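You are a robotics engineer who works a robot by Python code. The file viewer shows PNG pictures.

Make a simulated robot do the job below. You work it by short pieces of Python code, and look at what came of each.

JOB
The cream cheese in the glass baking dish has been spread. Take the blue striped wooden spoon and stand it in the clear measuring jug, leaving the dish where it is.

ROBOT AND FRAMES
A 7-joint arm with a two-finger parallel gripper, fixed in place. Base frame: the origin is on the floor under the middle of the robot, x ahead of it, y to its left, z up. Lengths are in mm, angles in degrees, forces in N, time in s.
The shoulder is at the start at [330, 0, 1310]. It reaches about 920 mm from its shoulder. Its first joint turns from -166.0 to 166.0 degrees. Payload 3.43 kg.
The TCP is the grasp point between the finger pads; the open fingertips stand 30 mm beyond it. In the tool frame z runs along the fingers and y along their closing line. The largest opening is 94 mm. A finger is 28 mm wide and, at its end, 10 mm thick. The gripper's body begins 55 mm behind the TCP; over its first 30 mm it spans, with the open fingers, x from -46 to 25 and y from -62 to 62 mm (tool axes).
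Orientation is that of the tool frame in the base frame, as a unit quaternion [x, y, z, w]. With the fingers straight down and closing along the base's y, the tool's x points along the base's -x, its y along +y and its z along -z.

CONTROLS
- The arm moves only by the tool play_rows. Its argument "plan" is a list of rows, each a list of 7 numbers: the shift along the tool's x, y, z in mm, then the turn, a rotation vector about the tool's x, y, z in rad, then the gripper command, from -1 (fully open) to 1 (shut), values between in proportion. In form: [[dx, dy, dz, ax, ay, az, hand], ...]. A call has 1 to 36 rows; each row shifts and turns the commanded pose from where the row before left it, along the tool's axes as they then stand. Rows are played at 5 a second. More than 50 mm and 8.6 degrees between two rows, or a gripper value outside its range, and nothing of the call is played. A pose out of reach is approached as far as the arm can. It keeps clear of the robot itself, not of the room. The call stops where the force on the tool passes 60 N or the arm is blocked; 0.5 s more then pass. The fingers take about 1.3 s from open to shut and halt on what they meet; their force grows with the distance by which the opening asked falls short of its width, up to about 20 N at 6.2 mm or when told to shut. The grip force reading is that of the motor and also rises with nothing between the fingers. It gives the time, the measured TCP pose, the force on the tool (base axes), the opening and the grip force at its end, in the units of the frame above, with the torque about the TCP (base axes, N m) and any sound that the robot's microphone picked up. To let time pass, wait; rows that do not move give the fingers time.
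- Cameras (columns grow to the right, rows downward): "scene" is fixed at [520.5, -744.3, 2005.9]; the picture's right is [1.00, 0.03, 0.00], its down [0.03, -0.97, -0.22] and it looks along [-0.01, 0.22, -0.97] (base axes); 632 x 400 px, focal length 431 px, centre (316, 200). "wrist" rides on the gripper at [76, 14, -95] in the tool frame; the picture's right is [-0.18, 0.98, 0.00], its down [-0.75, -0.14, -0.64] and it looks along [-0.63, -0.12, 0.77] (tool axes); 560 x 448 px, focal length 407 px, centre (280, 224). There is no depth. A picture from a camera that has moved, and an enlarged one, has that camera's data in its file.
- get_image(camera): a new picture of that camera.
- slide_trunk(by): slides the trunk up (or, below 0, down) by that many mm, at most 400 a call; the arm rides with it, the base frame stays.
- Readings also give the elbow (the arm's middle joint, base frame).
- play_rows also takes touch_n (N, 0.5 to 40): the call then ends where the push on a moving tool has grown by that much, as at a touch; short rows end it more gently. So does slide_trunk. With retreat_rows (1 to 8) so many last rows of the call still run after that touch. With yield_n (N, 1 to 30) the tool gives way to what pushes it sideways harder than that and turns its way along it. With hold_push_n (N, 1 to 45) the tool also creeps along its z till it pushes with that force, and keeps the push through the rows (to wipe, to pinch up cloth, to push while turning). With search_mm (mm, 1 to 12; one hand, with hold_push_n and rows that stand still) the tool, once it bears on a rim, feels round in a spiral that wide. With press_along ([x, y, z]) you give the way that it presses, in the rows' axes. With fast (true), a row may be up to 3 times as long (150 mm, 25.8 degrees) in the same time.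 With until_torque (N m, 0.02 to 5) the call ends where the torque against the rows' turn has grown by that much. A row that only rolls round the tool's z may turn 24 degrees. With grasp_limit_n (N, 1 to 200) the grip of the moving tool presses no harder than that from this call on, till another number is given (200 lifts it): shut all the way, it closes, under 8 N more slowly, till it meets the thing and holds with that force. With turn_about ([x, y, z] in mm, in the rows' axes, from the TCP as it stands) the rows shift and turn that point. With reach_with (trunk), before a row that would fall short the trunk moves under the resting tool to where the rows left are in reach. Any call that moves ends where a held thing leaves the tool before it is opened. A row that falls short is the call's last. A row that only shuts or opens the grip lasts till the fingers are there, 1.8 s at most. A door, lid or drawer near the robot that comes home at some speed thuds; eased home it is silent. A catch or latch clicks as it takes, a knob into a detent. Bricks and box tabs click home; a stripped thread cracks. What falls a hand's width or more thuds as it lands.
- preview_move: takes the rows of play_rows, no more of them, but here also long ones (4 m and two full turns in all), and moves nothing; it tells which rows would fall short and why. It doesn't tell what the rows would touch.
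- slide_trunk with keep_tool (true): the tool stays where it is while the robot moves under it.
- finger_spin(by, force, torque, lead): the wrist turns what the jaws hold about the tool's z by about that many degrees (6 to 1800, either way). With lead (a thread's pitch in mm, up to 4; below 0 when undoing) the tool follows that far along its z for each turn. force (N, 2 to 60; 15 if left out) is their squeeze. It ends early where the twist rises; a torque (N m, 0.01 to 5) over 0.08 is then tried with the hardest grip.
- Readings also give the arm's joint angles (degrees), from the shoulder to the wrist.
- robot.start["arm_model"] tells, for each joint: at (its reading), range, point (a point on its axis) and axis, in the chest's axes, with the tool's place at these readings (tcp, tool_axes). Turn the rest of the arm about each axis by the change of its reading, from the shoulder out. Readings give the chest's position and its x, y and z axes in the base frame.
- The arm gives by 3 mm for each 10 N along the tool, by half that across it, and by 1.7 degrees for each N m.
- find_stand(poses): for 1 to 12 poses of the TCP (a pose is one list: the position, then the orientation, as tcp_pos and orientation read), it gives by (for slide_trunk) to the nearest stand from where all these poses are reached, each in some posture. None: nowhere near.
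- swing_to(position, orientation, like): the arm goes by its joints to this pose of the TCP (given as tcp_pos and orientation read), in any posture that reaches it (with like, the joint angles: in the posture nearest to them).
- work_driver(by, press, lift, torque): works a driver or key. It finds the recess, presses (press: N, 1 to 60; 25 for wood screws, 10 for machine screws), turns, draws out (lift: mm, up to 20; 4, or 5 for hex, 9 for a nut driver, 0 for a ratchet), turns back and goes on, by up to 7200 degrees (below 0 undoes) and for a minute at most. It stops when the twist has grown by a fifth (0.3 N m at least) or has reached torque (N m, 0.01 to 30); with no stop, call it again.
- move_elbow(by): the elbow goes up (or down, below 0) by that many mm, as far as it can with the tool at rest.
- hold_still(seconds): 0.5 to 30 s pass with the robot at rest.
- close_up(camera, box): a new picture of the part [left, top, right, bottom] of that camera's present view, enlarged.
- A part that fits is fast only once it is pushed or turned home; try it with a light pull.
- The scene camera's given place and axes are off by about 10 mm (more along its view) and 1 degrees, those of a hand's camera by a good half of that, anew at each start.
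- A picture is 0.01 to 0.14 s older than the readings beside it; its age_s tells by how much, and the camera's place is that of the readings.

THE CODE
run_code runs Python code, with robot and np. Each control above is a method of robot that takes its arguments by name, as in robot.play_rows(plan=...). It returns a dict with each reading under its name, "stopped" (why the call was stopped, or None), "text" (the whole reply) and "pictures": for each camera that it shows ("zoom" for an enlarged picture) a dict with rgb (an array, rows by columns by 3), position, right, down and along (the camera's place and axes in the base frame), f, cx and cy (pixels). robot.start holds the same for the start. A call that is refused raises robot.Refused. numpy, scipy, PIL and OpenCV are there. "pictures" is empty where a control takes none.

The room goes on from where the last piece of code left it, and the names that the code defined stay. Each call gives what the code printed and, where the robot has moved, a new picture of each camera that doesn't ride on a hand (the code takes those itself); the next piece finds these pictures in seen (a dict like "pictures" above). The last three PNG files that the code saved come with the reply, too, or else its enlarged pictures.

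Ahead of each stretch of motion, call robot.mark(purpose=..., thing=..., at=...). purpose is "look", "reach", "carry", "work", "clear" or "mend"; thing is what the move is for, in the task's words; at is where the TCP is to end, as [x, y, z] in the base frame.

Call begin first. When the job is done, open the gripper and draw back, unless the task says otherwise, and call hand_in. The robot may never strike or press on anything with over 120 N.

Request:
begin()

```text
The code runs in /workdir/runs/start0.
time_s: 0.0
tcp_pos: [423.8, -345.2, 1306.6]
orientation: [0.001, 1.0, 0.0, 0.0]
ft_force: [-0.2, 1.6, -0.3]
ft_torque: [0.02, 0.01, 0.02]
gripper_width: 94.1
grip_force: 0.0
joint angles: [134.2, 102.1, -57.0, 131.9, 122.0, -104.9, 5.6]
elbow: [103.0, -281.2, 1407.8]
trunk travel left (down, up): [-505.0, 105.0]
chest position: [331.2, -0.1, 1309.3]
chest axes: [[1.0, 0.0, -0.0001], [0.0, 1.0, 0.0001], [0.0001, -0.0001, 1.0]]
at 0 s; pictures: scene
```

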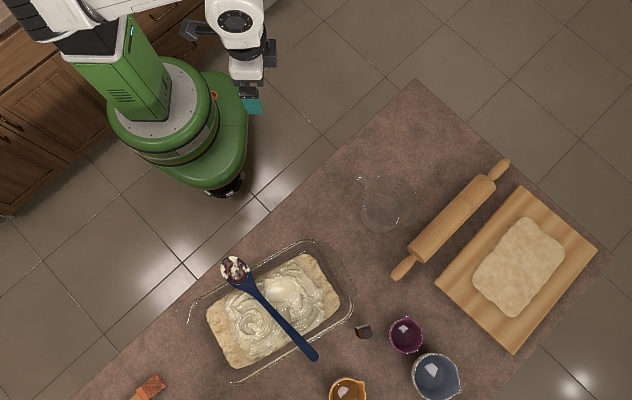

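```python
from PIL import Image
print({k:v for k,v in robot.start.items() if k!='pictures'})
p=robot.start['pictures']
for k,v in p.items(): print(k,{a:b for a,b in v.items() if a!='rgb'})
a=robot.close_up(camera='scene',box=[180,225,370,395])
b=robot.close_up(camera='scene',box=[335,155,435,250])
w=robot.get_image(camera='wrist')
print({x:y for x,y in a['pictures']['zoom'].items() if x!='rgb'}, a['pictures']['zoom']['rgb'].shape)
Image.fromarray(a['pictures']['zoom']['rgb']).save('a.png')
Image.fromarray(b['pictures']['zoom']['rgb']).save('b.png')
Image.fromarray(w['pictures']['wrist']['rgb']).save('w.png')
print({x:y for x,y in w['pictures']['wrist'].items() if x!='rgb'})
```

```text
{'stopped': None, 'text': 'time_s: 0.0\ntcp_pos: [423.8, -345.2, 1306.6]\norientation: [0.001, 1.0, 0.0, 0.0]\nft_force: [-0.2, 1.6, -0.3]\nft_torque: [0.02, 0.01, 0.02]\ngripper_width: 94.1\ngrip_force: 0.0\njoint angles: [134.2, 102.1, -57.0, 131.9, 122.0, -104.9, 5.6]\nelbow: [103.0, -281.2, 1407.8]\ntrunk travel left (down, up): [-505.0, 105.0]\nchest position: [331.2, -0.1, 1309.3]\nchest axes: [[1.0, 0.0, -0.0001], [0.0, 1.0, 0.0001], [0.0001, -0.0001, 1.0]]', 'time_s': 0.0, 'tcp_pos': [423.8, -345.2, 1306.6], 'orientation': [0.001, 1.0, 0.0, 0.0], 'ft_force': [-0.2, 1.6, -0.3], 'ft_torque': [0.02, 0.01, 0.02], 'gripper_width': 94.1, 'grip_force': 0.0, 'joint angles': [134.2, 102.1, -57.0, 131.9, 122.0, -104.9, 5.6], 'elbow': [103.0, -281.2, 1407.8], 'trunk travel left (down, up)': [-505.0, 105.0], 'chest position': [331.2, -0.1, 1309.3], 'chest axes': [[1.0, 0.0, -0.0001], [0.0, 1.0, 0.0001], [0.0001, -0.0001, 1.0]], 'arm_model': {'at': [134.16, 102.08, -56.99, 131.92, 121.96, -104.86, 5.65], 'range': [[-164.0, 164.0], [-66.0, 124.0], [-147.0, 147.0], [2.0, 147.0], [-164.0, 164.0],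 [-115.0, 115.0], [-172.0, 172.0]], 'point': [[-0.1, 0.1, 100.2], [-0.1, 0.1, 0.2], [-75.9, -78.0, 23.5], [-227.3, -279.0, 97.9], [-127.9, -301.2, 144.1], [93.6, -344.3, 201.5], [93.6, -344.3, 131.5]], 'axis': [[0.0001, -0.0001, -1.0], [-0.7174, 0.6966, -0.0001], [-0.6812, -0.7015, 0.2094], [-0.2686, 0.5055, 0.82], [0.9619, 0.0948, 0.2566], [0.0981, -0.9952, 0.0001], [0.0001, -0.0001, -1.0]], 'slides': [False, False, False, False, False, False, False], 'tcp': [93.6, -344.3, -3.5], 'tool_axes': [[-1.0, 0.0003, -0.0001], [0.0003, 1.0, -0.0001], [0.0001, -0.0001, -1.0]]}}
scene {'position': array([ 520.5, -744.3, 2005.9]), 'right': array([0.9995, 0.0316, 0.    ]), 'down': array([ 0.0308, -0.9739, -0.2249]), 'along': array([-0.0071,  0.2248, -0.9744]), 'f': 430.6, 'cx': 316.0, 'cy': 200.0, 'age_s': 0.039}
wrist {'position': array([ 346.7, -329.5, 1401.2]), 'right': array([1.852e-01, 9.826e-01, 4.000e-04]), 'down': array([ 0.7529, -0.1422,  0.6427]), 'along': array([ 0.6316, -0.1188, -0.7661]), 'f': 407.1, 'cx': 280.0, 'cy': 224.0, 'age_s': 0.041}
{'position': array([ 520.5, -744.3, 2005.9]), 'right': array([0.9995, 0.0316, 0.    ]), 'down': array([ 0.0308, -0.9739, -0.2249]), 'along': array([-0.0071,  0.2248, -0.9744]), 'f': 1013.2, 'cx': 412.5, 'cy': -58.8, 'age_s': 0.039} (400, 632, 3)
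{'position': array([ 346.7, -329.5, 1401.2]), 'right': array([1.852e-01, 9.826e-01, 4.000e-04]), 'down': array([ 0.7529, -0.1422,  0.6427]), 'along': array([ 0.6316, -0.1188, -0.7661]), 'f': 407.1, 'cx': 280.0, 'cy': 224.0, 'age_s': 0.041}
at 0 s; pictures: a.png, b.png, w.png
```

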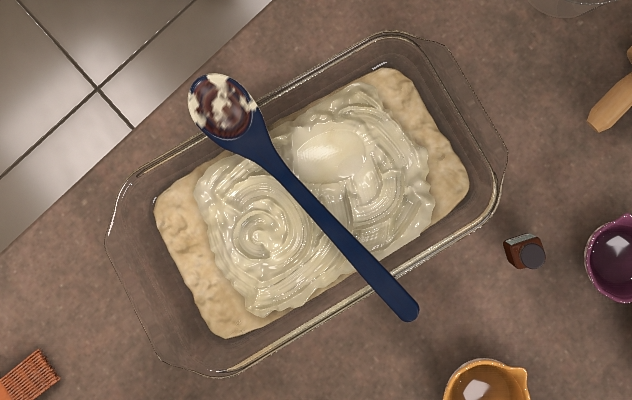

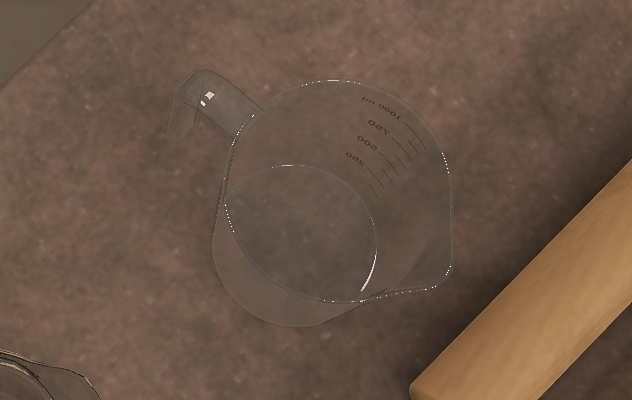

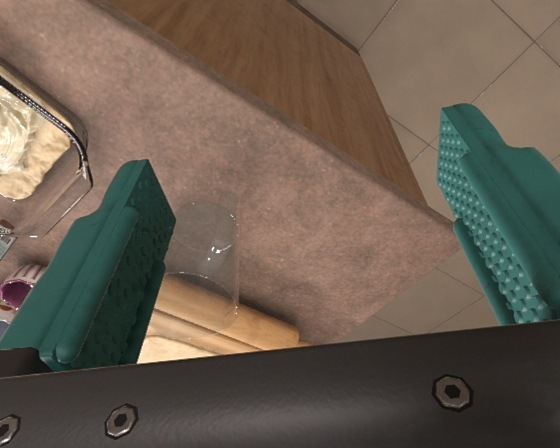

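```python
S0=robot.start['pictures']['scene']; W0=w['pictures']['wrist']
a=robot.close_up(camera='scene',box=[205,245,335,370]); A=a['pictures']['zoom']
b=robot.close_up(camera='wrist',box=[130,180,300,350]); B=b['pictures']['zoom']
c=robot.close_up(camera='wrist',box=[0,40,200,320]); C=c['pictures']['zoom']
for n,P in zip('abw',(A,B,C)):
    Image.fromarray(P['rgb']).resize((P['rgb'].shape[1]*2,P['rgb'].shape[0]*2),Image.LANCZOS).save(n+'.png')
    print({x:y for x,y in P.items() if x!='rgb'},P['rgb'].shape)
```

```text
{'position': array([ 520.5, -744.3, 2005.9]), 'right': array([0.9995, 0.0316, 0.    ]), 'down': array([ 0.0308, -0.9739, -0.2249]), 'along': array([-0.0071,  0.2248, -0.9744]), 'f': 1378.0, 'cx': 463.2, 'cy': -144.0, 'age_s': 0.039} (400, 632, 3)
{'position': array([ 346.7, -329.5, 1401.2]), 'right': array([1.852e-01, 9.826e-01, 4.000e-04]), 'down': array([ 0.7529, -0.1422,  0.6427]), 'along': array([ 0.6316, -0.1188, -0.7661]), 'f': 1072.8, 'cx': 451.3, 'cy': 116.0, 'age_s': 0.041} (448, 560, 3)
{'position': array([ 346.7, -329.5, 1401.2]), 'right': array([1.852e-01, 9.826e-01, 4.000e-04]), 'down': array([ 0.7529, -0.1422,  0.6427]), 'along': array([ 0.6316, -0.1188, -0.7661]), 'f': 651.4, 'cx': 448.0, 'cy': 294.4, 'age_s': 0.041} (448, 560, 3)
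at 0 s; pictures: a.png, b.png, w.png
```

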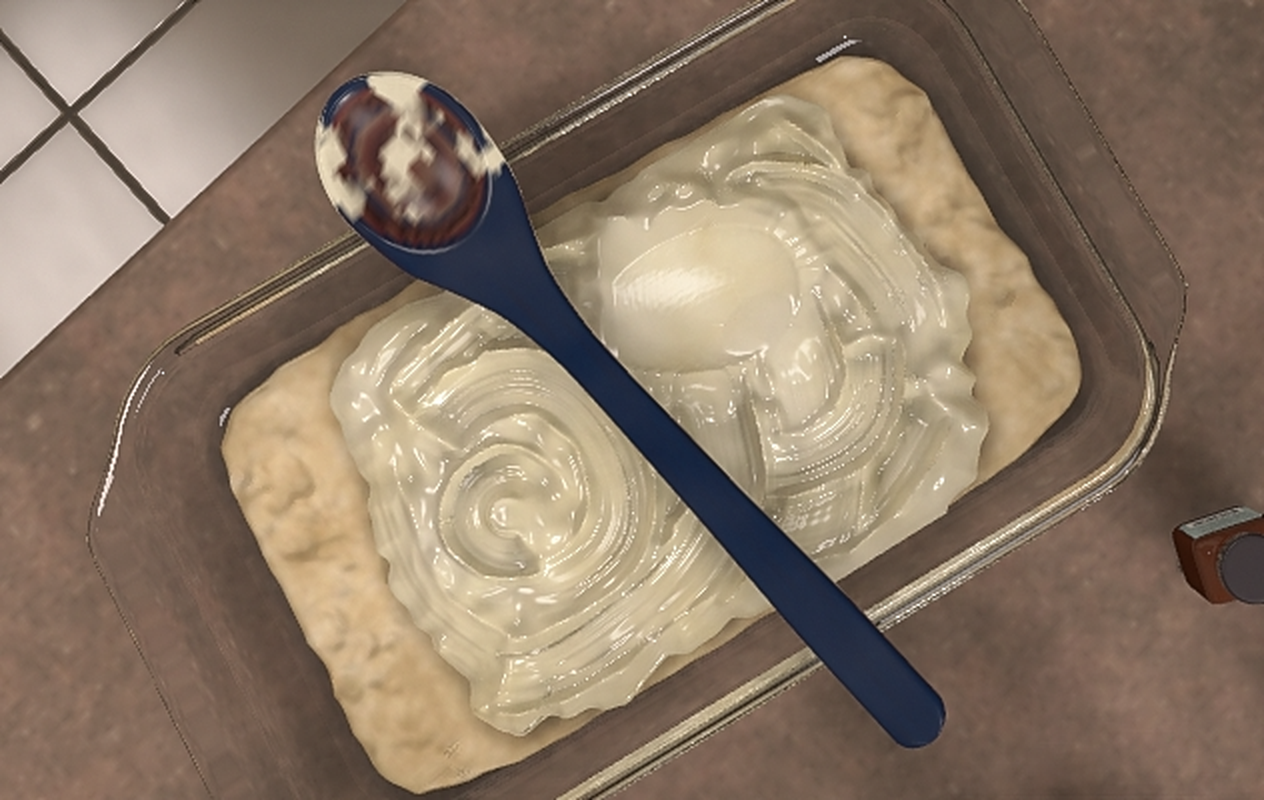

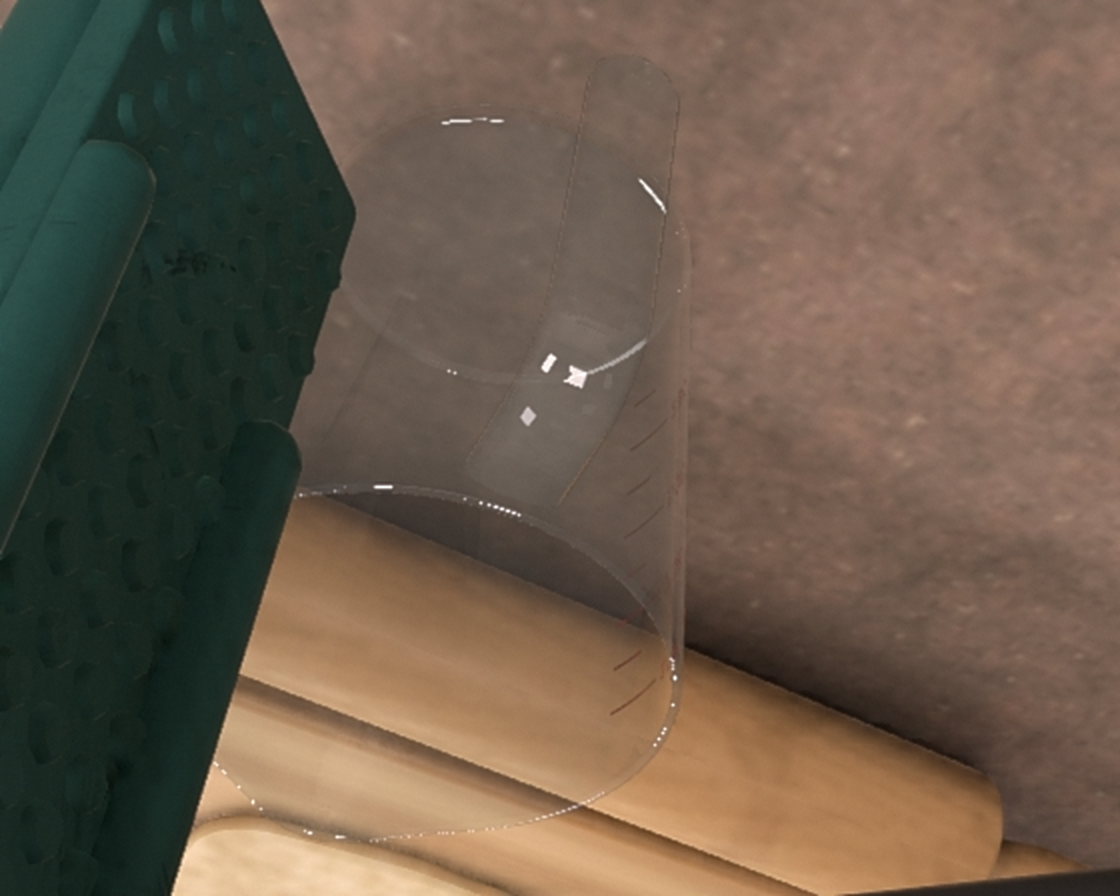

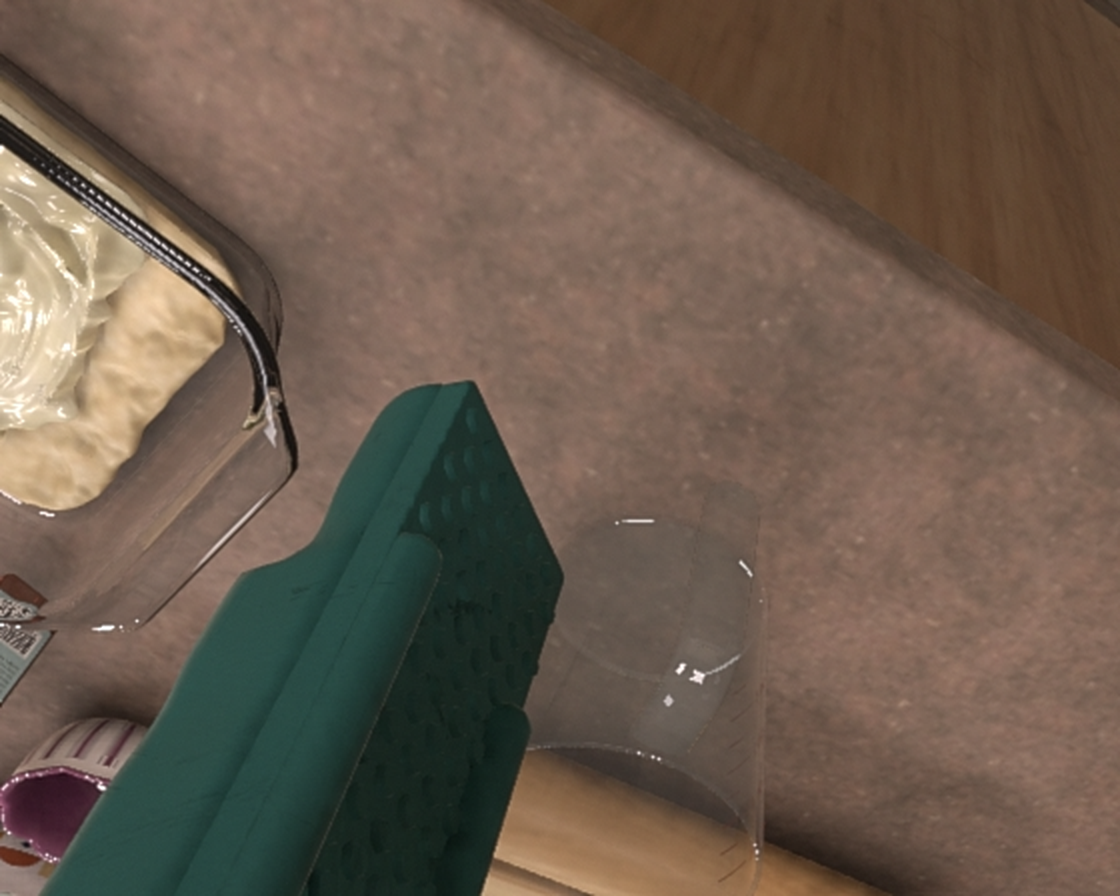

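```python
from scipy.spatial.transform import Rotation as Rot
from scipy.optimize import least_squares
import cv2
def ray(P,u,v):
    d=np.array(P['along'])+np.array(P['right'])*(u-P['cx'])/P['f']+np.array(P['down'])*(v-P['cy'])/P['f']
    return np.array(P['position'],float),d/np.linalg.norm(d)
def onz(P,u,v,z):
    o,d=ray(P,u,v); return o+d*(z-o[2])/d[2]
def proj(P,X):
    X=np.array(X,float)-P['position']; z=X@P['along']
    return np.stack([P['cx']+P['f']*(X@P['right'])/z,P['cy']+P['f']*(X@P['down'])/z],-1)
def tri(*obs):
    M=np.zeros((3,3));b=np.zeros(3);rs=[ray(*o) for o in obs]
    for o,d in rs:
        Q=np.eye(3)-np.outer(d,d);M+=Q;b+=Q@o
    X=np.linalg.solve(M,b)
    return X.round(1),[round(float(np.linalg.norm(np.cross(X-o,d))),1) for o,d in rs]
J=robot.close_up(camera='scene',box=[335,155,435,250])['pictures']['zoom']
print('jug bottom',tri((J,294,245),(B,513/2,245/2)))
print('dish handle corner',tri((A,1186/2,287/2),(C,135/2,628/2)))
print('dough corner',tri((A,1080/2,385/2),(C,55/2,508/2)))
print('corner',tri((S0,415,78),(W0,457,224)))
print('handle highlight',tri((J,210,96),(B,577/2,377/2)))
def fitcirc(obs,x0):
    def res(p):
        return [np.linalg.norm(onz(P,u,v,p[2])[:2]-p[:2])-p[3] for P,u,v in obs]
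    r=least_squares(res,x0); return r.x.round(1),np.round(r.fun,1)
rim=[(J,*q) for q in [(330,80),(300,84),(234,140),(225,195),(233,230),(325,300),(445,160),(390,92),(270,275)]]+[(B,u/2,v/2) for u,v in [(305,495),(383,486),(500,510),(600,562),(673,660),(660,740),(580,803)]]
print(fitcirc(rim,[700,-500,1050,60]))
bot=[(J,*q) for q in [(290,165),(376,245),(295,326),(212,245),(235,302),(350,186)]]+[(B,u/2,v/2) for u,v in [(480,106),(690,270),(520,384),(365,150),(600,130),(370,325)]]
print(fitcirc(bot,[700,-500,900,60]))
for z in (900,920,950,980): print(z,onz(A,345/2,85/2,z).round(),onz(A,933/2,742/2,z).round())
```

```text
jug bottom (array([ 685.4, -516.1,  953.1]), [18.3, 18.3])
dish handle corner (array([ 625.8, -711.3, 1000. ]), [15.8, 15.8])
dough corner (array([ 590.9, -748.3,  955. ]), [15.0, 15.0])
corner (array([ 771.3, -147.8,  942.5]), [2.9, 2.9])
handle highlight (array([ 620.9, -463.1, 1081.9]), [17.3, 17.3])
(array([ 683.7, -525.9, 1106.8,   65.2]), array([-11.3,  -7.5,   1.2,   3.8,   5. ,   0.3, -19.9, -15.9,   3.2,
       -11.9,  -4.1,   3.7,  10.4,  16.1,  16. ,  10.9]))
(array([ 679.7, -522.1,  966.1,   50. ]), array([-10.9, -10. ,   9. ,   8.1,  12.7, -14.6,  -5.2,  22.3,  11.3,
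       -22.6,   9.9, -10. ]))
900 [ 285. -649.  900.] [ 528. -890.  900.]
920 [ 289. -651.  920.] [ 527. -887.  920.]
950 [ 296. -654.  950.] [ 527. -883.  950.]
980 [ 302. -656.  980.] [ 527. -879.  980.]
at 0 s; pictures: 008_zoom.png
```

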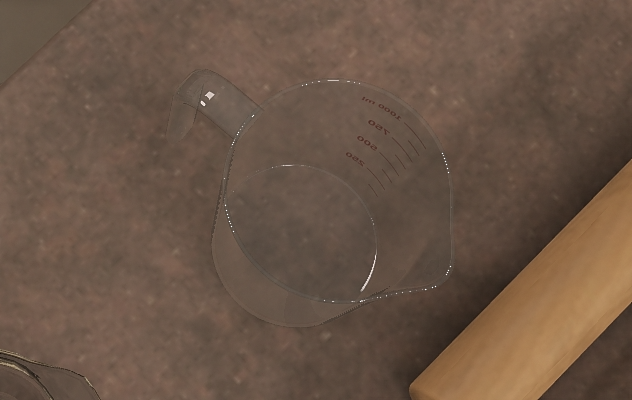

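```python
def zoom(cam,box,name=None,sc=2):
    P=robot.close_up(camera=cam,box=box)['pictures']['zoom']
    if name: Image.fromarray(P['rgb']).resize((P['rgb'].shape[1]*sc,P['rgb'].shape[0]*sc),Image.LANCZOS).save(name+'.png')
    return P
G=zoom('scene',[160,0,350,120],'a')
W1=zoom('wrist',[280,0,560,330],'b')
S1=zoom('scene',[240,0,632,248],'w')
for uv in [(360,52),(430,142),(530,57),(457,224)]:
    X=onz(W0,*uv,0); print(uv,X.round(),proj(S0,X).round())
print(onz(J,294,245,950),onz(B,513/2,245/2,950))
```

```text
(360, 52) [ 819. -148.    0.] [382. 175.]
(430, 142) [1205.   96.    0.] [459. 130.]
(530, 57) [941. 409.   0.] [405.  72.]
(457, 224) [1649.  235.    0.] [546. 107.]
[ 673.13557592 -529.4479218   950.        ] [ 703.34504636 -505.93817556  950.        ]
at 0 s; pictures: a.png, b.png, w.png
```

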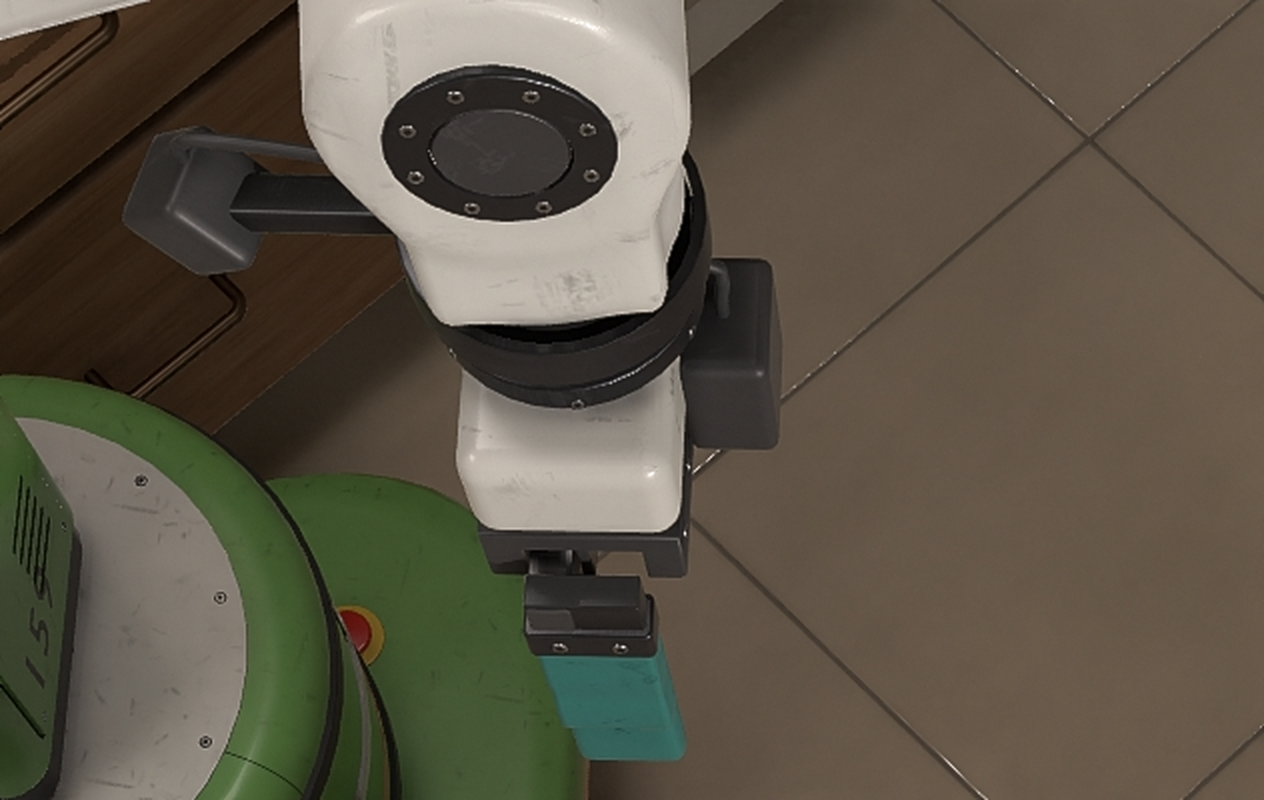

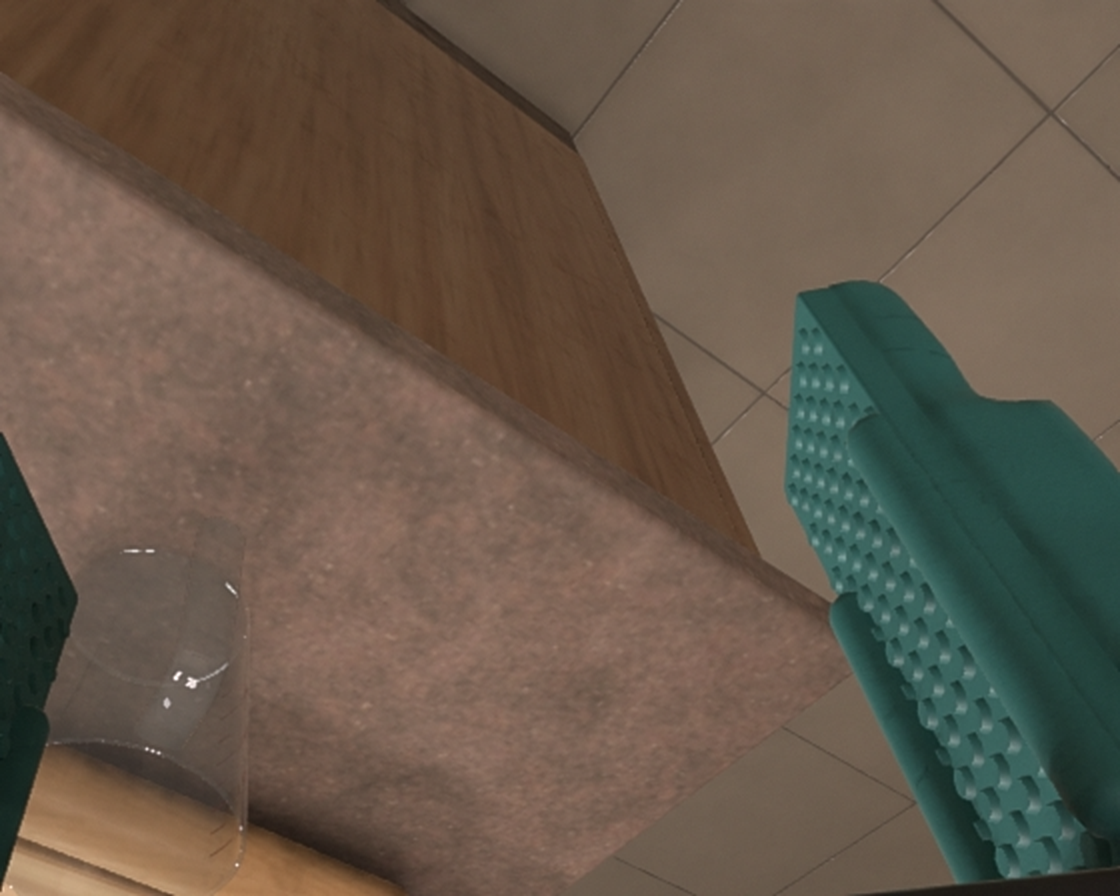

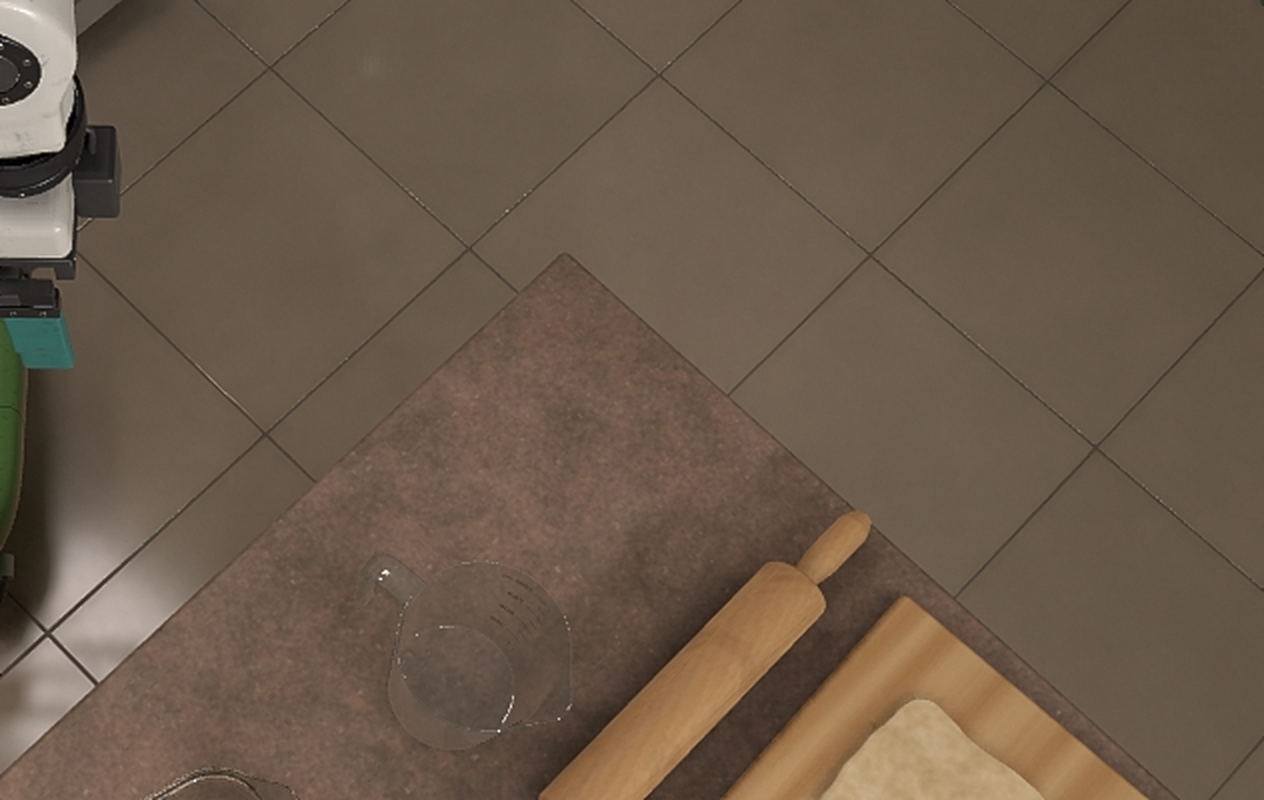

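```python
R0=Rot.from_quat(robot.start['orientation']).as_matrix(); T0=np.array(robot.start['tcp_pos'])
def corr(P,e):
    # e: camera-frame shift (mm) and turn (deg)
    M=np.stack([P['right'],P['down'],P['along']],1).astype(float)
    M2=M@Rot.from_rotvec(np.radians(e[3:6])).as_matrix()
    Q=dict(P);Q['position']=np.array(P['position'])+M@e[:3];Q['right'],Q['down'],Q['along']=M2.T
    return Q
def iss(P): return abs(P['position'][2]-2005.9)<1
tiles=[(S1,470/2,248/2,0,0),(S1,265/2,434/2,-1,0),(S1,25,635/2,-2,0),(S1,330,37,1,0),(S1,135,67/2,0,-1),(S1,436,128,1,1),(S1,1047/2,81/2,2,1),(S1,548,223,1,2),(A,34,56,-3,0),
       (W1,526,113/2,0,0),(W1,765/2,393/2,0,1),(W1,915/2,401,0,2)]
pairs=[[(J,294,245),(B,513/2,248/2)],[(A,1186/2,287/2),(C,135/2,628/2)]]
known=[(C,472/2,381/2,T0+R0@[14,-47,30],3),(C,563/2,575/2,T0+R0@[-14,-47,30],3),(W1,798/2,294/2,T0+R0@[14,47,30],3),(W1,785/2,493/2,T0+R0@[-14,47,30],3),
       (G,632/2,760/2,T0+R0@[0,-56,29],3)]
edge=[(S1,0,775/2),(S1,563/2,253/2),(S1,316/2,480/2),(W1,0,50),(W1,415,312)]
edge2=[(S1,565/2,253/2),(S1,1180/2,400),(W1,853/2,675/2),(W1,562/2,447)]
def BA(p,ret=False):
    es,ew=p[:6],p[6:12]; cam=lambda P:corr(P,es if iss(P) else ew)
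    r=list(es/[8,8,14,.8,.8,.8])+list(ew/[4,4,6,.45,.45,.45])
    ox,oy,pi,an=p[12:16]; u=np.array([np.cos(an),np.sin(an),0]);v=np.array([np.sin(an),-np.cos(an),0])
    for P,a,b,i,j in tiles: r+=list((proj(cam(P),np.array([ox,oy,0])+pi*(i*u+j*v))-[a,b])/0.7)
    for P,a,b,X,s in known: r+=list((proj(cam(P),X)-[a,b])/s)
    jx,jy,zc,zr,rb,rr,e1,e2=p[16:24]
    for P,a,b in rim: r.append((np.linalg.norm(onz(cam(P),a,b,zr)[:2]-[jx,jy])-rr)/1.5)
    for P,a,b in bot: r.append((np.linalg.norm(onz(cam(P),a,b,zc+3)[:2]-[jx,jy])-rb)/1.5)
    for P,a,b in edge: r.append((onz(cam(P),a,b,zc)@v-e1)/2)
    for P,a,b in edge2: r.append((onz(cam(P),a,b,zc)@u-e2)/2)
    for k,ob in enumerate(pairs):
        for P,a,b in ob: r+=list((proj(cam(P),p[24+3*k:27+3*k])-[a,b])/2.5)
    return np.array(r)
x0=np.r_[np.zeros(12),880,400,420,0.8,690,-520,950,1100,50,60,800,450,np.concatenate([tri(*o)[0] for o in pairs])]
sol=least_squares(BA,x0); np.set_printoptions(suppress=True,precision=2,linewidth=150)
print(sol.x); print(sol.fun); print(np.sqrt(np.diag(np.linalg.inv(sol.jac.T@sol.jac))))
es,ew=sol.x[:6],sol.x[6:12]; cam=lambda P:corr(P,es if iss(P) else ew)
zz=sol.x[29]+6
print(onz(cam(A),345/2,85/2,zz),onz(cam(A),933/2,742/2,zz))
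```

```text
[  -7.63  -70.42  338.42    3.1    -4.28  -20.18   -9.94   48.18   31.58   20.92    2.73   -0.4   420.19  512.33  396.48    1.18  533.93 -421.43
 1100.14 1174.65   35.53   30.71  547.18   -0.25  533.09 -416.58 1044.38  529.84 -544.99 1075.86]
[ -0.95  -8.8   24.17   3.88  -5.35 -25.23  -2.48  12.05   5.26  46.49   6.08  -0.88   2.11  -2.12   4.84  -3.14   1.43  -2.68  -1.58   1.03  -0.23
   3.09   2.    -5.34  -3.14  -1.05   9.15  -7.73  -2.23   8.65 -16.79   7.    96.81  36.08 -87.42 -62.86  -6.69 -13.3   -9.79  -0.98  -3.85 -10.48
  -0.52  -3.86  58.22  -2.57  -1.06  -2.83  -5.33  -3.33  -0.86   6.56   7.62   3.5    2.82   0.76  -0.1   -1.12  -0.62   0.3   -1.14  -5.16  -7.93
   0.18  -0.99  -9.93  -4.83  -2.71  14.38   4.91 -14.85  12.    13.59  -3.82   3.16   4.12   3.32 -26.51  15.9    8.77   3.38  10.22 -22.36 -17.79
   4.64  12.47  13.12 -23.61   2.4   17.77  23.06]
[1.78 1.93 4.5  0.16 0.15 0.3  0.61 0.62 0.79 0.16 0.22 0.25 5.52 5.65 1.17 0.01 1.33 1.01 2.84 2.2  0.6  0.51 1.45 3.66 1.53 1.25 3.44 1.79 2.05
 3.67]
[ 364.83 -563.56 1081.86] [ 536.95 -640.28 1081.86]
at 0 s; pictures: none, as the robot has not moved
```

```python
for P,a,b,i,j in tiles: print(i,j,onz(P,a,b,0))
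tiles[-1]=(W1,915/2,401,0,3)
sol=least_squares(BA,x0,loss='soft_l1',f_scale=2)
print(sol.x); print(sol.fun); print(np.sqrt(np.diag(np.linalg.inv(sol.jac.T@sol.jac))))
es,ew=sol.x[:6],sol.x[6:12]; cam=lambda P:corr(P,es if iss(P) else ew)
zz=sol.x[29]+6
print(onz(cam(A),345/2,85/2,zz),onz(cam(A),933/2,742/2,zz))
for P,a,b,X,s in known: print(proj(P,X),a,b)
```

```text
0 0 [842.39 375.79   0.  ]
-1 0 [526.09  51.65   0.  ]
-2 0 [ 216.   -275.75    0.  ]
1 0 [1154.94  698.97    0.  ]
0 -1 [516.12 691.8    0.  ]
1 1 [1479.15  381.98    0.  ]
2 1 [1787.22  705.97    0.  ]
1 2 [1800.07   72.35    0.  ]
-3 0 [-104.83 -597.68    0.  ]
0 0 [892.26 415.41   0.  ]
0 1 [1216.15   93.61    0.  ]
0 2 [2184.2   420.83    0.  ]
[  14.05  -10.03    9.13    0.34    0.54    0.     -5.88    0.1     8.65    0.71   -0.13    0.06  876.03  402.38  452.73    0.8   696.32 -511.26
  945.51 1092.7    49.03   58.02  663.28  454.98  696.91 -510.61  946.05  633.8  -702.48  997.98]
[   1.76   -1.25    0.65    0.43    0.67    0.     -1.47    0.03    1.44    1.59   -0.29    0.14   -0.38   -0.22    0.83   -0.55   -1.53   -1.85
   -0.5     0.34    0.06    0.41   -0.68   -1.06    0.2     0.25    0.75    0.5     0.53    0.71   -0.24   -0.2     2.75    2.74 -365.79  -26.81
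   -0.09   -1.09    0.28    1.14   -0.51   -0.77   -0.52    0.52    1.84   -2.2     0.14    0.35    0.21   -0.08    0.28    0.5     0.36    1.13
   -0.12   -0.12    0.53   -0.32   -0.71   -0.53   -0.61   -1.01   -0.21   -0.29   -0.32   -0.26    0.45    0.57   -0.25    0.17    0.08   -0.76
    0.63    0.18    0.24    0.47   -0.24   -1.92    1.06   -0.03    0.22    1.38   -1.77    0.16   -0.17   -0.17   -0.12   -0.6     0.36    0.54
    0.49]
[ 3.73  3.62 10.41  0.15  0.17  0.36  0.72  0.73  0.98  0.25  0.25  0.25  7.41  5.69  2.23  0.01  4.49  2.84  4.64  3.22  0.74  0.88  2.88  7.
  4.75  3.04  5.29  4.52  5.08  5.54]
[ 331.73 -639.94 1003.98] [ 549.14 -856.5  1003.98]
[219.92 186.07] 236.0 190.5
[265.92 283.67] 281.5 287.5
[358.06 148.94] 399.0 147.0
[355.94 245.38] 392.5 246.5
[362.61 350.01] 316.0 380.0
at 0 s; pictures: none, as the robot has not moved
```

```python
tiles[-1]=(W1,915/2,401,2,2)
sol=least_squares(BA,x0,loss='soft_l1',f_scale=2)
print(sol.x); print(sol.fun); print(np.sqrt(np.diag(np.linalg.inv(sol.jac.T@sol.jac))))
es,ew=sol.x[:6],sol.x[6:12]
zz=sol.x[29]+6
tip=onz(cam(A),345/2,82/2,zz); end=onz(cam(A),935/2,740/2,zz)
print(tip,end,np.linalg.norm(end-tip))
s=(end-tip)/np.linalg.norm(end-tip); c=np.cross(s,[0,0,1]); print(s,c)
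im=A['rgb'].astype(int); m=(im[...,2]>im[...,0]+15)
vv,uu=np.nonzero(m); cA=cam(A); X=np.array([onz(cA,a+.5,b+.5,zz) for a,b in zip(uu,vv)])
l=(X-tip)@s; t=(X-tip)@c
for L in range(0,320,15):
    k=(abs(l-L)<2)&(abs(t)<40)
    if k.any(): print(L,t[k].min().round(1),t[k].max().round(1))
for uv in [(430,200),(845,642)]: print('rim at',(onz(cA,uv[0]/2,uv[1]/2,zz-6)-tip)@s)
AM=robot.start['arm_model']; q0=np.array(AM['at']); rng=np.array(AM['range'])
def fk(q,chest=np.array([330.5,-0.5,1309.8])):
    R=np.eye(3);t=np.zeros(3);pts=[]
    for i in range(7):
        p=np.array(AM['point'][i]);a=np.array(AM['axis'][i]);a=a/np.linalg.norm(a)
        pts.append(R@p+t+chest)
        Ri=Rot.from_rotvec(a*np.radians(q[i]-q0[i])).as_matrix()
        t=t+R@(p-Ri@p);R=R@Ri
    return R@np.array(AM['tcp'])+t+chest,R@np.array(AM['tool_axes']).T,np.array(pts)
print(fk(q0))
for q4 in (2,10,20,30,40,50):
    q=q0.copy();q[3]=q4;P_=fk(q)[2];print(q4,np.linalg.norm(P_[5]-P_[1]))
```

```text
[  12.74  -12.28    4.34    0.3     0.75    0.74   -5.85   -1.67    8.37    0.01   -0.17    0.02  892.38  400.04  453.8     0.79  699.26 -512.56
  949.81 1095.43   49.16   58.4   663.87  468.05  699.86 -511.83  950.45  634.77 -702.74 1002.85]
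[ 1.59 -1.53  0.31  0.38  0.94  0.92 -1.46 -0.42  1.4   0.02 -0.39  0.03 -0.31 -0.17  0.86 -0.54 -1.53 -1.87 -0.4   0.43  0.17  0.3  -0.71 -0.83
  0.18  0.53  0.53  0.82  0.42  0.6   0.05 -0.1   0.04  0.08  0.18  0.28  0.09 -0.94  0.53  0.96 -0.23 -0.42 -0.41  0.63 -0.08  0.18  0.11  0.35
  0.22 -0.12  0.2   0.25  0.14  1.03 -0.29 -0.06  0.69 -0.16 -0.66 -0.59 -0.52 -0.53 -0.48 -0.59 -0.16 -0.07  0.72  0.19 -0.35  0.36  0.6  -1.17
  0.71  0.17  0.57  0.72  0.05 -0.85 -0.51 -0.36  0.15  0.19  0.03  0.42 -0.45 -0.46 -0.32  0.   -0.   -0.   -0.  ]
[3.07 3.   8.32 0.14 0.13 0.32 0.71 0.56 0.95 0.16 0.25 0.25 5.87 5.43 1.85 0.01 3.45 2.4  3.26 2.31 0.65 0.74 2.19 5.46 3.79 2.64 4.14 3.76 4.01
 4.46]
[ 332.35 -635.75 1008.85] [ 547.62 -855.66 1008.85] 307.7405564370691
[ 0.7  -0.71  0.  ] [-0.71 -0.7   0.  ]
0 -1.3 8.1
30 -23.1 -21.0
45 -23.8 30.2
60 22.4 28.4
75 -18.3 23.2
90 -11.7 17.0
105 -7.6 11.9
120 -5.5 9.6
135 -4.9 8.3
150 -4.7 8.3
165 -5.5 8.5
180 -5.9 8.6
195 -6.6 8.4
210 -7.4 8.9
225 -8.2 9.1
240 -9.0 9.6
255 -9.6 9.8
270 -9.6 9.8
285 -9.9 9.6
300 -10.1 9.2
rim at 51.524934796826365
rim at 263.6957605028238
(array([ 424.1, -344.8, 1306.3]), array([[-1.,  0.,  0.],
       [ 0.,  1., -0.],
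       [-0., -0., -1.]]), array([[ 330.4,   -0.4, 1410. ],
       [ 330.4,   -0.4, 1310. ],
       [ 254.6,  -78.5, 1333.3],
       [ 103.2, -279.5, 1407.7],
       [ 202.6, -301.7, 1453.9],
       [ 424.1, -344.8, 1511.3],
       [ 424.1, -344.8, 1441.3]]))
2 705.24536820047
10 711.9321150057764
20 715.4316006875921
30 713.5090266422361
40 706.1792106207347
50 693.4986641471297
at 0 s; pictures: none, as the robot has not moved
```

```python
cG=cam(G)
def boxres(p):
    w_,zt,zb=p
    return [proj(cG,T0+R0@[-42,-w_,-zt])[1]-365/2,proj(cG,T0+R0@[-42,w_,-zt])[1]-259/2,proj(cG,T0+R0@[-42,-w_,-zb])[1]-449/2]
bx=least_squares(boxres,[25,120,80]).x; print('box',bx, proj(cG,T0+R0@[-46,-bx[0],-bx[2]])*2)
for X in ([25,-45,-55],[-25,-45,-55],[40,0,-135],[-40,0,-135],[0,-40,-135],[40,0,-205],[-40,0,-205]): print(X,proj(cG,T0+R0@X)*2)
n=np.array([0,0,1.])
def graspR(th,ph,s=s):
    th,ph=np.radians([th,ph]); c=np.cross(s,n);c/=np.linalg.norm(c);nn=np.cross(c,s)
    m=np.sin(ph)*c-np.cos(ph)*nn
    z=np.sin(th)*s+np.cos(th)*m; x=np.cos(th)*s-np.sin(th)*m
    return np.stack([x,np.cross(z,x),z],1)
dep=18
for ph in (0,10,15,20,25,30):
  for L in (190,205,220,235):
    Gp=tip+L*s+[0,0,-3]
    for th in np.arange(0,60,.5):
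        Wp=Gp-(205+dep)*graspR(th,ph)[:,2]
        if np.hypot(Wp[0]-330.4,Wp[1]+.4)<703: break
    lam=np.radians(31); up=np.radians(th)-lam
    g=np.array([-41+L*np.sin(lam),4+L*np.cos(lam)]); zt=np.array([np.cos(up),np.sin(up)]);xt=np.array([-np.sin(up),np.cos(up)])
    pts=[g-(dep+b)*zt-46*xt for b in (bx[2],bx[1])]
    print(ph,L,th,'wrist z',Wp[2].round(),[p.round() for p in pts],'clear',round(min(p[1] for p in pts)-145.6))
```

```text
box [13.93 99.02 62.04] [780.05 449.35]
[25, -45, -55] [488.05 572.46]
[-25, -45, -55] [691.83 576.81]
[40, 0, -135] [369.26 210.24]
[-40, 0, -135] [729.93 218.19]
[0, -40, -135] [539.17 375.72]
[40, 0, -205] [292.52  -5.53]
[-40, 0, -205] [696.5    3.53]
0 190 27.0 wrist z 1205.0 [array([-26., 127.]), array([-63., 129.])] clear -19
0 205 31.0 wrist z 1197.0 [array([-15., 134.]), array([-52., 134.])] clear -12
0 220 36.0 wrist z 1186.0 [array([ -3., 140.]), array([-40., 137.])] clear -9
0 235 40.5 wrist z 1175.0 [array([  9., 147.]), array([-28., 141.])] clear -5
10 190 19.0 wrist z 1213.0 [array([-31., 139.]), array([-67., 146.])] clear -7
10 205 23.5 wrist z 1207.0 [array([-21., 145.]), array([-57., 149.])] clear -1
10 220 28.0 wrist z 1200.0 [array([-10., 151.]), array([-47., 153.])] clear 5
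10 235 32.5 wrist z 1191.0 [array([  1., 157.]), array([-36., 156.])] clear 11
15 190 15.5 wrist z 1213.0 [array([-33., 144.]), array([-68., 154.])] clear -2
15 205 20.0 wrist z 1208.0 [array([-23., 150.]), array([-59., 157.])] clear 4
15 220 24.5 wrist z 1202.0 [array([-12., 156.]), array([-49., 160.])] clear 10
15 235 29.0 wrist z 1194.0 [array([ -2., 162.]), array([-39., 164.])] clear 17
20 190 12.5 wrist z 1210.0 [array([-34., 149.]), array([-69., 160.])] clear 3
20 205 16.5 wrist z 1207.0 [array([-24., 155.]), array([-60., 164.])] clear 10
20 220 21.0 wrist z 1201.0 [array([-15., 161.]), array([-51., 168.])] clear 16
20 235 25.5 wrist z 1195.0 [array([ -4., 167.]), array([-41., 171.])] clear 22
25 190 9.5 wrist z 1205.0 [array([-34., 153.]), array([-69., 167.])] clear 8
25 205 13.5 wrist z 1202.0 [array([-26., 160.]), array([-61., 171.])] clear 14
25 220 18.0 wrist z 1198.0 [array([-16., 166.]), array([-52., 174.])] clear 20
25 235 22.5 wrist z 1193.0 [array([ -6., 172.]), array([-43., 177.])] clear 26
30 190 7.0 wrist z 1198.0 [array([-35., 157.]), array([-69., 172.])] clear 12
30 205 11.0 wrist z 1195.0 [array([-26., 164.]), array([-61., 177.])] clear 18
30 220 15.0 wrist z 1192.0 [array([-17., 170.]), array([-53., 181.])] clear 25
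30 235 19.5 wrist z 1188.0 [array([ -8., 176.]), array([-44., 184.])] clear 31
at 0 s; pictures: none, as the robot has not moved
```

```python
from scipy.spatial.transform import Slerp
def quat(R): return Rot.from_matrix(R).as_quat().round(5).tolist()
def pose(r): return np.array(r['tcp_pos'],float),Rot.from_quat(r['orientation']).as_matrix()
def gcmd(wd): return float(np.clip(1-2*wd/94,-1,1))
def rows_from(p,R,poses):
    out=[]
    for p2,R2,g in poses:
        out.append([*map(float,R.T@(p2-p)),*map(float,Rot.from_matrix(R.T@R2).as_rotvec()),float(g)]);p,R=p2,R2
    return out
def slerp(Ra,Rb,t): return Ra@Rot.from_rotvec(t*Rot.from_matrix(Ra.T@Rb).as_rotvec()).as_matrix()
def ease(N,a=0.25):
    t=(np.arange(N)+.5)/N; v=np.minimum(1,np.minimum(t,1-t)/a); return np.cumsum(v)/v.sum()
def wcam(p,R):
    Q=dict(W0);Q['position']=p+R@(R0.T@(W0['position']-T0))
    for k in('right','down','along'):Q[k]=R@R0.T@W0[k]
    return corr(Q,ew)
def ik(p,R,qs,chest):
    def f(q):
        a,b,_=fk(q,chest); return np.r_[a-p,300*Rot.from_matrix(b.T@R).as_rotvec(),0.02*(q-qs)]
    r=least_squares(f,np.clip(qs,rng[:,0]+.1,rng[:,1]-.1),bounds=(rng[:,0],rng[:,1])); return r.x,np.linalg.norm(r.fun[:6])
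Lg=222;Rg=graspR(22,20);Gp=tip+Lg*s+[0,0,-3];pg=Gp-dep*Rg[:,2];ppre=pg-65*Rg[:,2]
JC=sol.x[16:18];ZC=sol.x[18];ZR=sol.x[19]
def placeR(th,lam,az):
    th,lam,az=np.radians([th,lam,az]);e=np.array([np.cos(az),np.sin(az),0]);up=th-lam
    z=np.cos(up)*e+np.sin(up)*n;x=-np.sin(up)*e+np.cos(up)*n
    return np.stack([x,np.cross(z,x),z],1),e
tipT=Rg.T@(tip-pg)
Rp,e=placeR(22,30,-85);pp=np.r_[JC,ZC+5]-38*e-Rp@tipT
print(pg,ppre,pp)
print(robot.find_stand(poses=[[*pg.tolist(),*quat(Rg)],[*pp.tolist(),*quat(Rp)],[*(pp+[0,0,190]).tolist(),*quat(Rp)]])['text'])
ch=np.array([330.5,-.5,1209.8]);q=q0.copy();Ts=T0-[0,0,100]
print('rot',np.degrees(Rot.from_matrix(R0.T@Rg).as_rotvec()))
for t in np.linspace(.1,1,10):
    p=Ts+(ppre-Ts)*t;R=slerp(R0,Rg,min(1,t/.75));q,er=ik(p,R,q,ch)
    print(round(t,1),p.round(),q.round(),round(er,1),proj(wcam(p,R),np.array([tip,Gp,end])).round().tolist())
print(ik(pg,Rg,q,ch))
```

```text
[ 487.   -785.58 1021.53] [ 484.7  -753.76 1078.16] [ 705.3  -569.86 1148.16]
by: None
rot [  15.99   34.23 -134.65]
0.1 [ 430. -386. 1194.] [ 129.  100.  -62.  128.  113. -110.  -14.] 0.0 [[-177.0, -220.0], [-291.0, 62.0], [-325.0, 132.0]]
0.2 [ 436. -427. 1181.] [ 126.   99.  -66.  124.  104. -112.  -36.] 0.0 [[-19.0, -349.0], [-333.0, -125.0], [-431.0, -64.0]]
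0.3 [ 442. -468. 1168.] [ 123.   98.  -71.  120.   94. -111.  -58.] 0.0 [[200.0, -343.0], [-277.0, -313.0], [-460.0, -309.0]]
0.4 [ 448. -509. 1155.] [ 122.   98.  -76.  116.   85. -107.  -80.] 0.0 [[379.0, -218.0], [-117.0, -423.0], [-358.0, -532.0]]
0.5 [ 454. -549. 1142.] [ 121.   97.  -80.  112.   78. -100. -102.] 0.0 [[470.0, -46.0], [85.0, -410.0], [-138.0, -629.0]]
0.6 [ 460. -590. 1130.] [ 120.   97.  -84.  107.   73.  -92. -124.] 0.0 [[482.0, 117.0], [249.0, -302.0], [105.0, -572.0]]
0.7 [ 466. -631. 1117.] [ 119.   96.  -87.  100.   70.  -83. -146.] 0.0 [[440.0, 254.0], [341.0, -162.0], [284.0, -425.0]]
0.8 [ 473. -672. 1104.] [ 116.   95.  -89.   91.   69.  -77. -160.] 0.0 [[394.0, 345.0], [349.0, -57.0], [327.0, -304.0]]
0.9 [ 479. -713. 1091.] [ 110.   94.  -90.   79.   69.  -74. -166.] 0.0 [[375.0, 415.0], [322.0, 21.0], [293.0, -223.0]]
1.0 [ 485. -754. 1078.] [ 103.   98. -100.   64.   78.  -65. -172.] 0.0 [[354.0, 489.0], [292.0, 105.0], [256.0, -134.0]]
(array([  95.97,   99.45, -118.74,   55.48,   89.94,  -50.89, -172.  ]), np.float64(12.089706714232278))
at 0 s; pictures: scene
```

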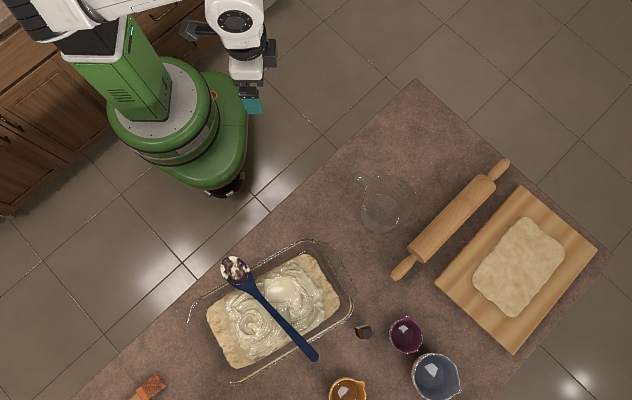

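```python
for nm,p,R in (('grasp',pg,Rg),('pre',ppre,Rg),('place',pp,Rp),('above',pp+[0,0,190],Rp)):
    print(nm,robot.find_stand(poses=[[*p.tolist(),*quat(R)]])['text'])
for L,th,ph in [(222,22,20),(222,24,20),(222,26,20),(222,28,20),(222,32,20),(222,20,30),(222,24,30),(222,38,0),(222,42,0),(222,15,40)]:
    R=graspR(th,ph);p=tip+L*s+[0,0,-3]-dep*R[:,2];Wp=p-205*R[:,2]
    print(L,th,ph,np.hypot(Wp[0]-330.4,Wp[1]+.4).round(),robot.find_stand(poses=[[*p.tolist(),*quat(R)]])['text'])
print(robot.preview_move(plan=rows_from(T0,R0,[(ppre,Rg,0),(pg,Rg,0)]))['text'])
```

```text
grasp by: None
pre by: 0.0
place by: 0.0
above by: 0.0
222 22 20 701.0 by: None
222 24 20 695.0 by: None
222 26 20 690.0 by: None
222 28 20 685.0 by: None
222 32 20 675.0 by: -100.0
222 20 30 690.0 by: None
222 24 30 679.0 by: -100.0
222 38 0 699.0 by: None
222 42 0 689.0 by: None
222 15 40 690.0 by: None
would fall short: row 2 (row 2: joint 7 at its end (1 is at the shoulder); short by 21.0 mm and 0.0 degrees; another posture of the arm reaches the last pose; with reach_with the robot looks for a place from which the rows are in reach)
at 0 s; pictures: scene
```

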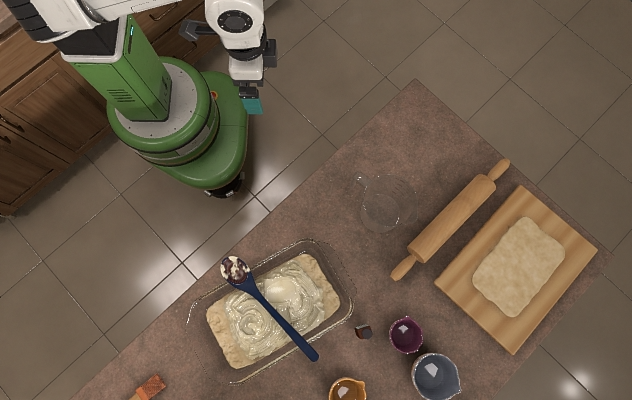

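```python
Lg=222;TH=23;Rg=graspR(TH,20);Gp=tip+Lg*s+[0,0,-3];pg=Gp-dep*Rg[:,2];tipT=Rg.T@(tip-pg)
p1=pg-140*Rg[:,2]+[-8,8,-5]
q1,er=ik(p1,Rg,np.array([105,100,-60,70,-70,60,0.]),ch);print(p1,q1,er,fk(q1,ch)[2][3])
print(proj(wcam(p1,Rg),np.array([tip,Gp,end])))
for t in np.linspace(0,1,11):
    a_,b_,P_=fk(q0+(q1-q0)*t,ch);print(round(t,1),a_.round(),b_[:,2],np.linalg.norm(np.cross(a_-Ts,(p1-Ts)/np.linalg.norm(p1-Ts))).round())
qg,er=ik(pg,Rg,q1,ch);print('grasp',qg,er)
for az in (0,15,30):
    Rp,e=placeR(TH,30,az);pp=np.r_[JC,ZC+5]-38*e-Rp@tipT
    Ra,e=placeR(TH,15,az);pa=np.r_[JC,ZR+25]-Ra@tipT
    print('az',az,np.degrees(Rot.from_matrix(Rg.T@Ra).magnitude()),pa,pp)
    q=qg.copy();pl=pg+[0,15,50]
    for t in np.linspace(0,1,6):
        q,er=ik(pl+(pa-pl)*t,slerp(Rg,Ra,t),q,ch);print(q.round(),round(er,1))
    for t in (.5,1):
        q,er=ik(pa+(pp-pa)*t,slerp(Ra,Rp,t),q,ch);print(q.round(),round(er,1),fk(q,ch)[2][[3,5]].round().tolist())
```

```text
[ 472.   -707.48 1137.51] [109.05 101.92 -90.    54.81 -95.98  71.05 -10.44] 0.0035822302848474877 [ 247.38 -355.77 1286.74]
[[ 341.05  366.29]
 [ 288.21   27.68]
 [ 261.4  -161.37]]
0.0 [ 424. -345. 1206.] [ 0. -0. -1.] 1.0
0.1 [ 486. -448. 1250.] [ 0.31 -0.3  -0.9 ] 79.0
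0.2 [ 519. -542. 1322.] [ 0.5  -0.6  -0.63] 167.0
0.3 [ 534. -604. 1405.] [ 0.58 -0.77 -0.27] 257.0
0.4 [ 548. -625. 1475.] [ 0.63 -0.78  0.06] 330.0
0.5 [ 574. -617. 1508.] [ 0.72 -0.65  0.26] 368.0
0.6 [ 613. -601. 1488.] [ 0.84 -0.49  0.23] 362.0
0.7 [ 643. -601. 1416.] [ 0.92 -0.39 -0.  ] 317.0
0.8 [ 638. -626. 1311.] [ 0.84 -0.39 -0.36] 237.0
0.9 [ 579. -669. 1206.] [ 0.54 -0.46 -0.7 ] 128.0
1.0 [ 472. -707. 1138.] [ 0.05 -0.5  -0.86] 0.0
grasp [ 90.05  89.45 -89.19  14.73 -96.2   59.99 -32.4 ] 0.0405587967672315
az 0 94.43036859009675 [ 741.61 -511.53 1331.64] [ 756.83 -511.53 1147.85]
[ 96.  94. -90.  28. -97.  65. -25.] 0.0
[108.  93. -82.  52. -91.  60. -20.] 0.0
[112.  89. -74.  65. -85.  54. -22.] 0.0
[111.  82. -66.  73. -79.  49. -28.] 0.0
[106.  75. -58.  77. -71.  44. -37.] 0.0
[ 95.  69. -48.  77. -62.  41. -50.] 0.0
[ 97.  64. -54.  78. -66.  43. -52.] 0.0 [[316.0, -344.0, 1066.0], [544.0, -512.0, 1238.0]]
[ 99.  60. -59.  77. -70.  45. -55.] 0.0 [[311.0, -331.0, 1039.0], [553.0, -512.0, 1173.0]]
az 15 103.19412387257599 [ 739.91 -500.6  1331.64] [ 754.61 -496.66 1147.85]
[ 96.  94. -90.  28. -97.  65. -25.] 0.0
[107.  93. -81.  50. -89.  62. -25.] 0.0
[110.  87. -71.  61. -80.  59. -31.] 0.0
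[108.  81. -62.  66. -70.  58. -39.] 0.0
[101.  74. -53.  68. -60.  57. -49.] 0.0
[ 90.  70. -45.  67. -50.  58. -61.] 0.0
[ 93.  65. -50.  68. -55.  60. -64.] 0.0 [[344.0, -348.0, 1076.0], [549.0, -552.0, 1238.0]]
[ 94.  61. -55.  67. -59.  61. -68.] 0.0 [[337.0, -336.0, 1048.0], [558.0, -549.0, 1173.0]]
az 30 112.92255835306752 [ 735.43 -490.49 1331.64] [ 748.61 -482.88 1147.85]
[ 96.  94. -90.  28. -97.  65. -25.] 0.0
[106.  92. -79.  48. -87.  64. -30.] 0.0
[109.  86. -69.  56. -75.  65. -39.] 0.0
[105.  81. -60.  59. -64.  68. -49.] 0.0
[ 97.  76. -51.  58. -52.  71. -58.] 0.0
[ 85.  74. -44.  54. -41.  75. -68.] 0.0
[ 87.  69. -49.  56. -46.  77. -72.] 0.0 [[374.0, -354.0, 1100.0], [564.0, -589.0, 1238.0]]
[ 89.  65. -54.  55. -52.  78. -77.] 0.0 [[367.0, -345.0, 1071.0], [572.0, -585.0, 1173.0]]
at 0 s; pictures: none, as the robot has not moved
```

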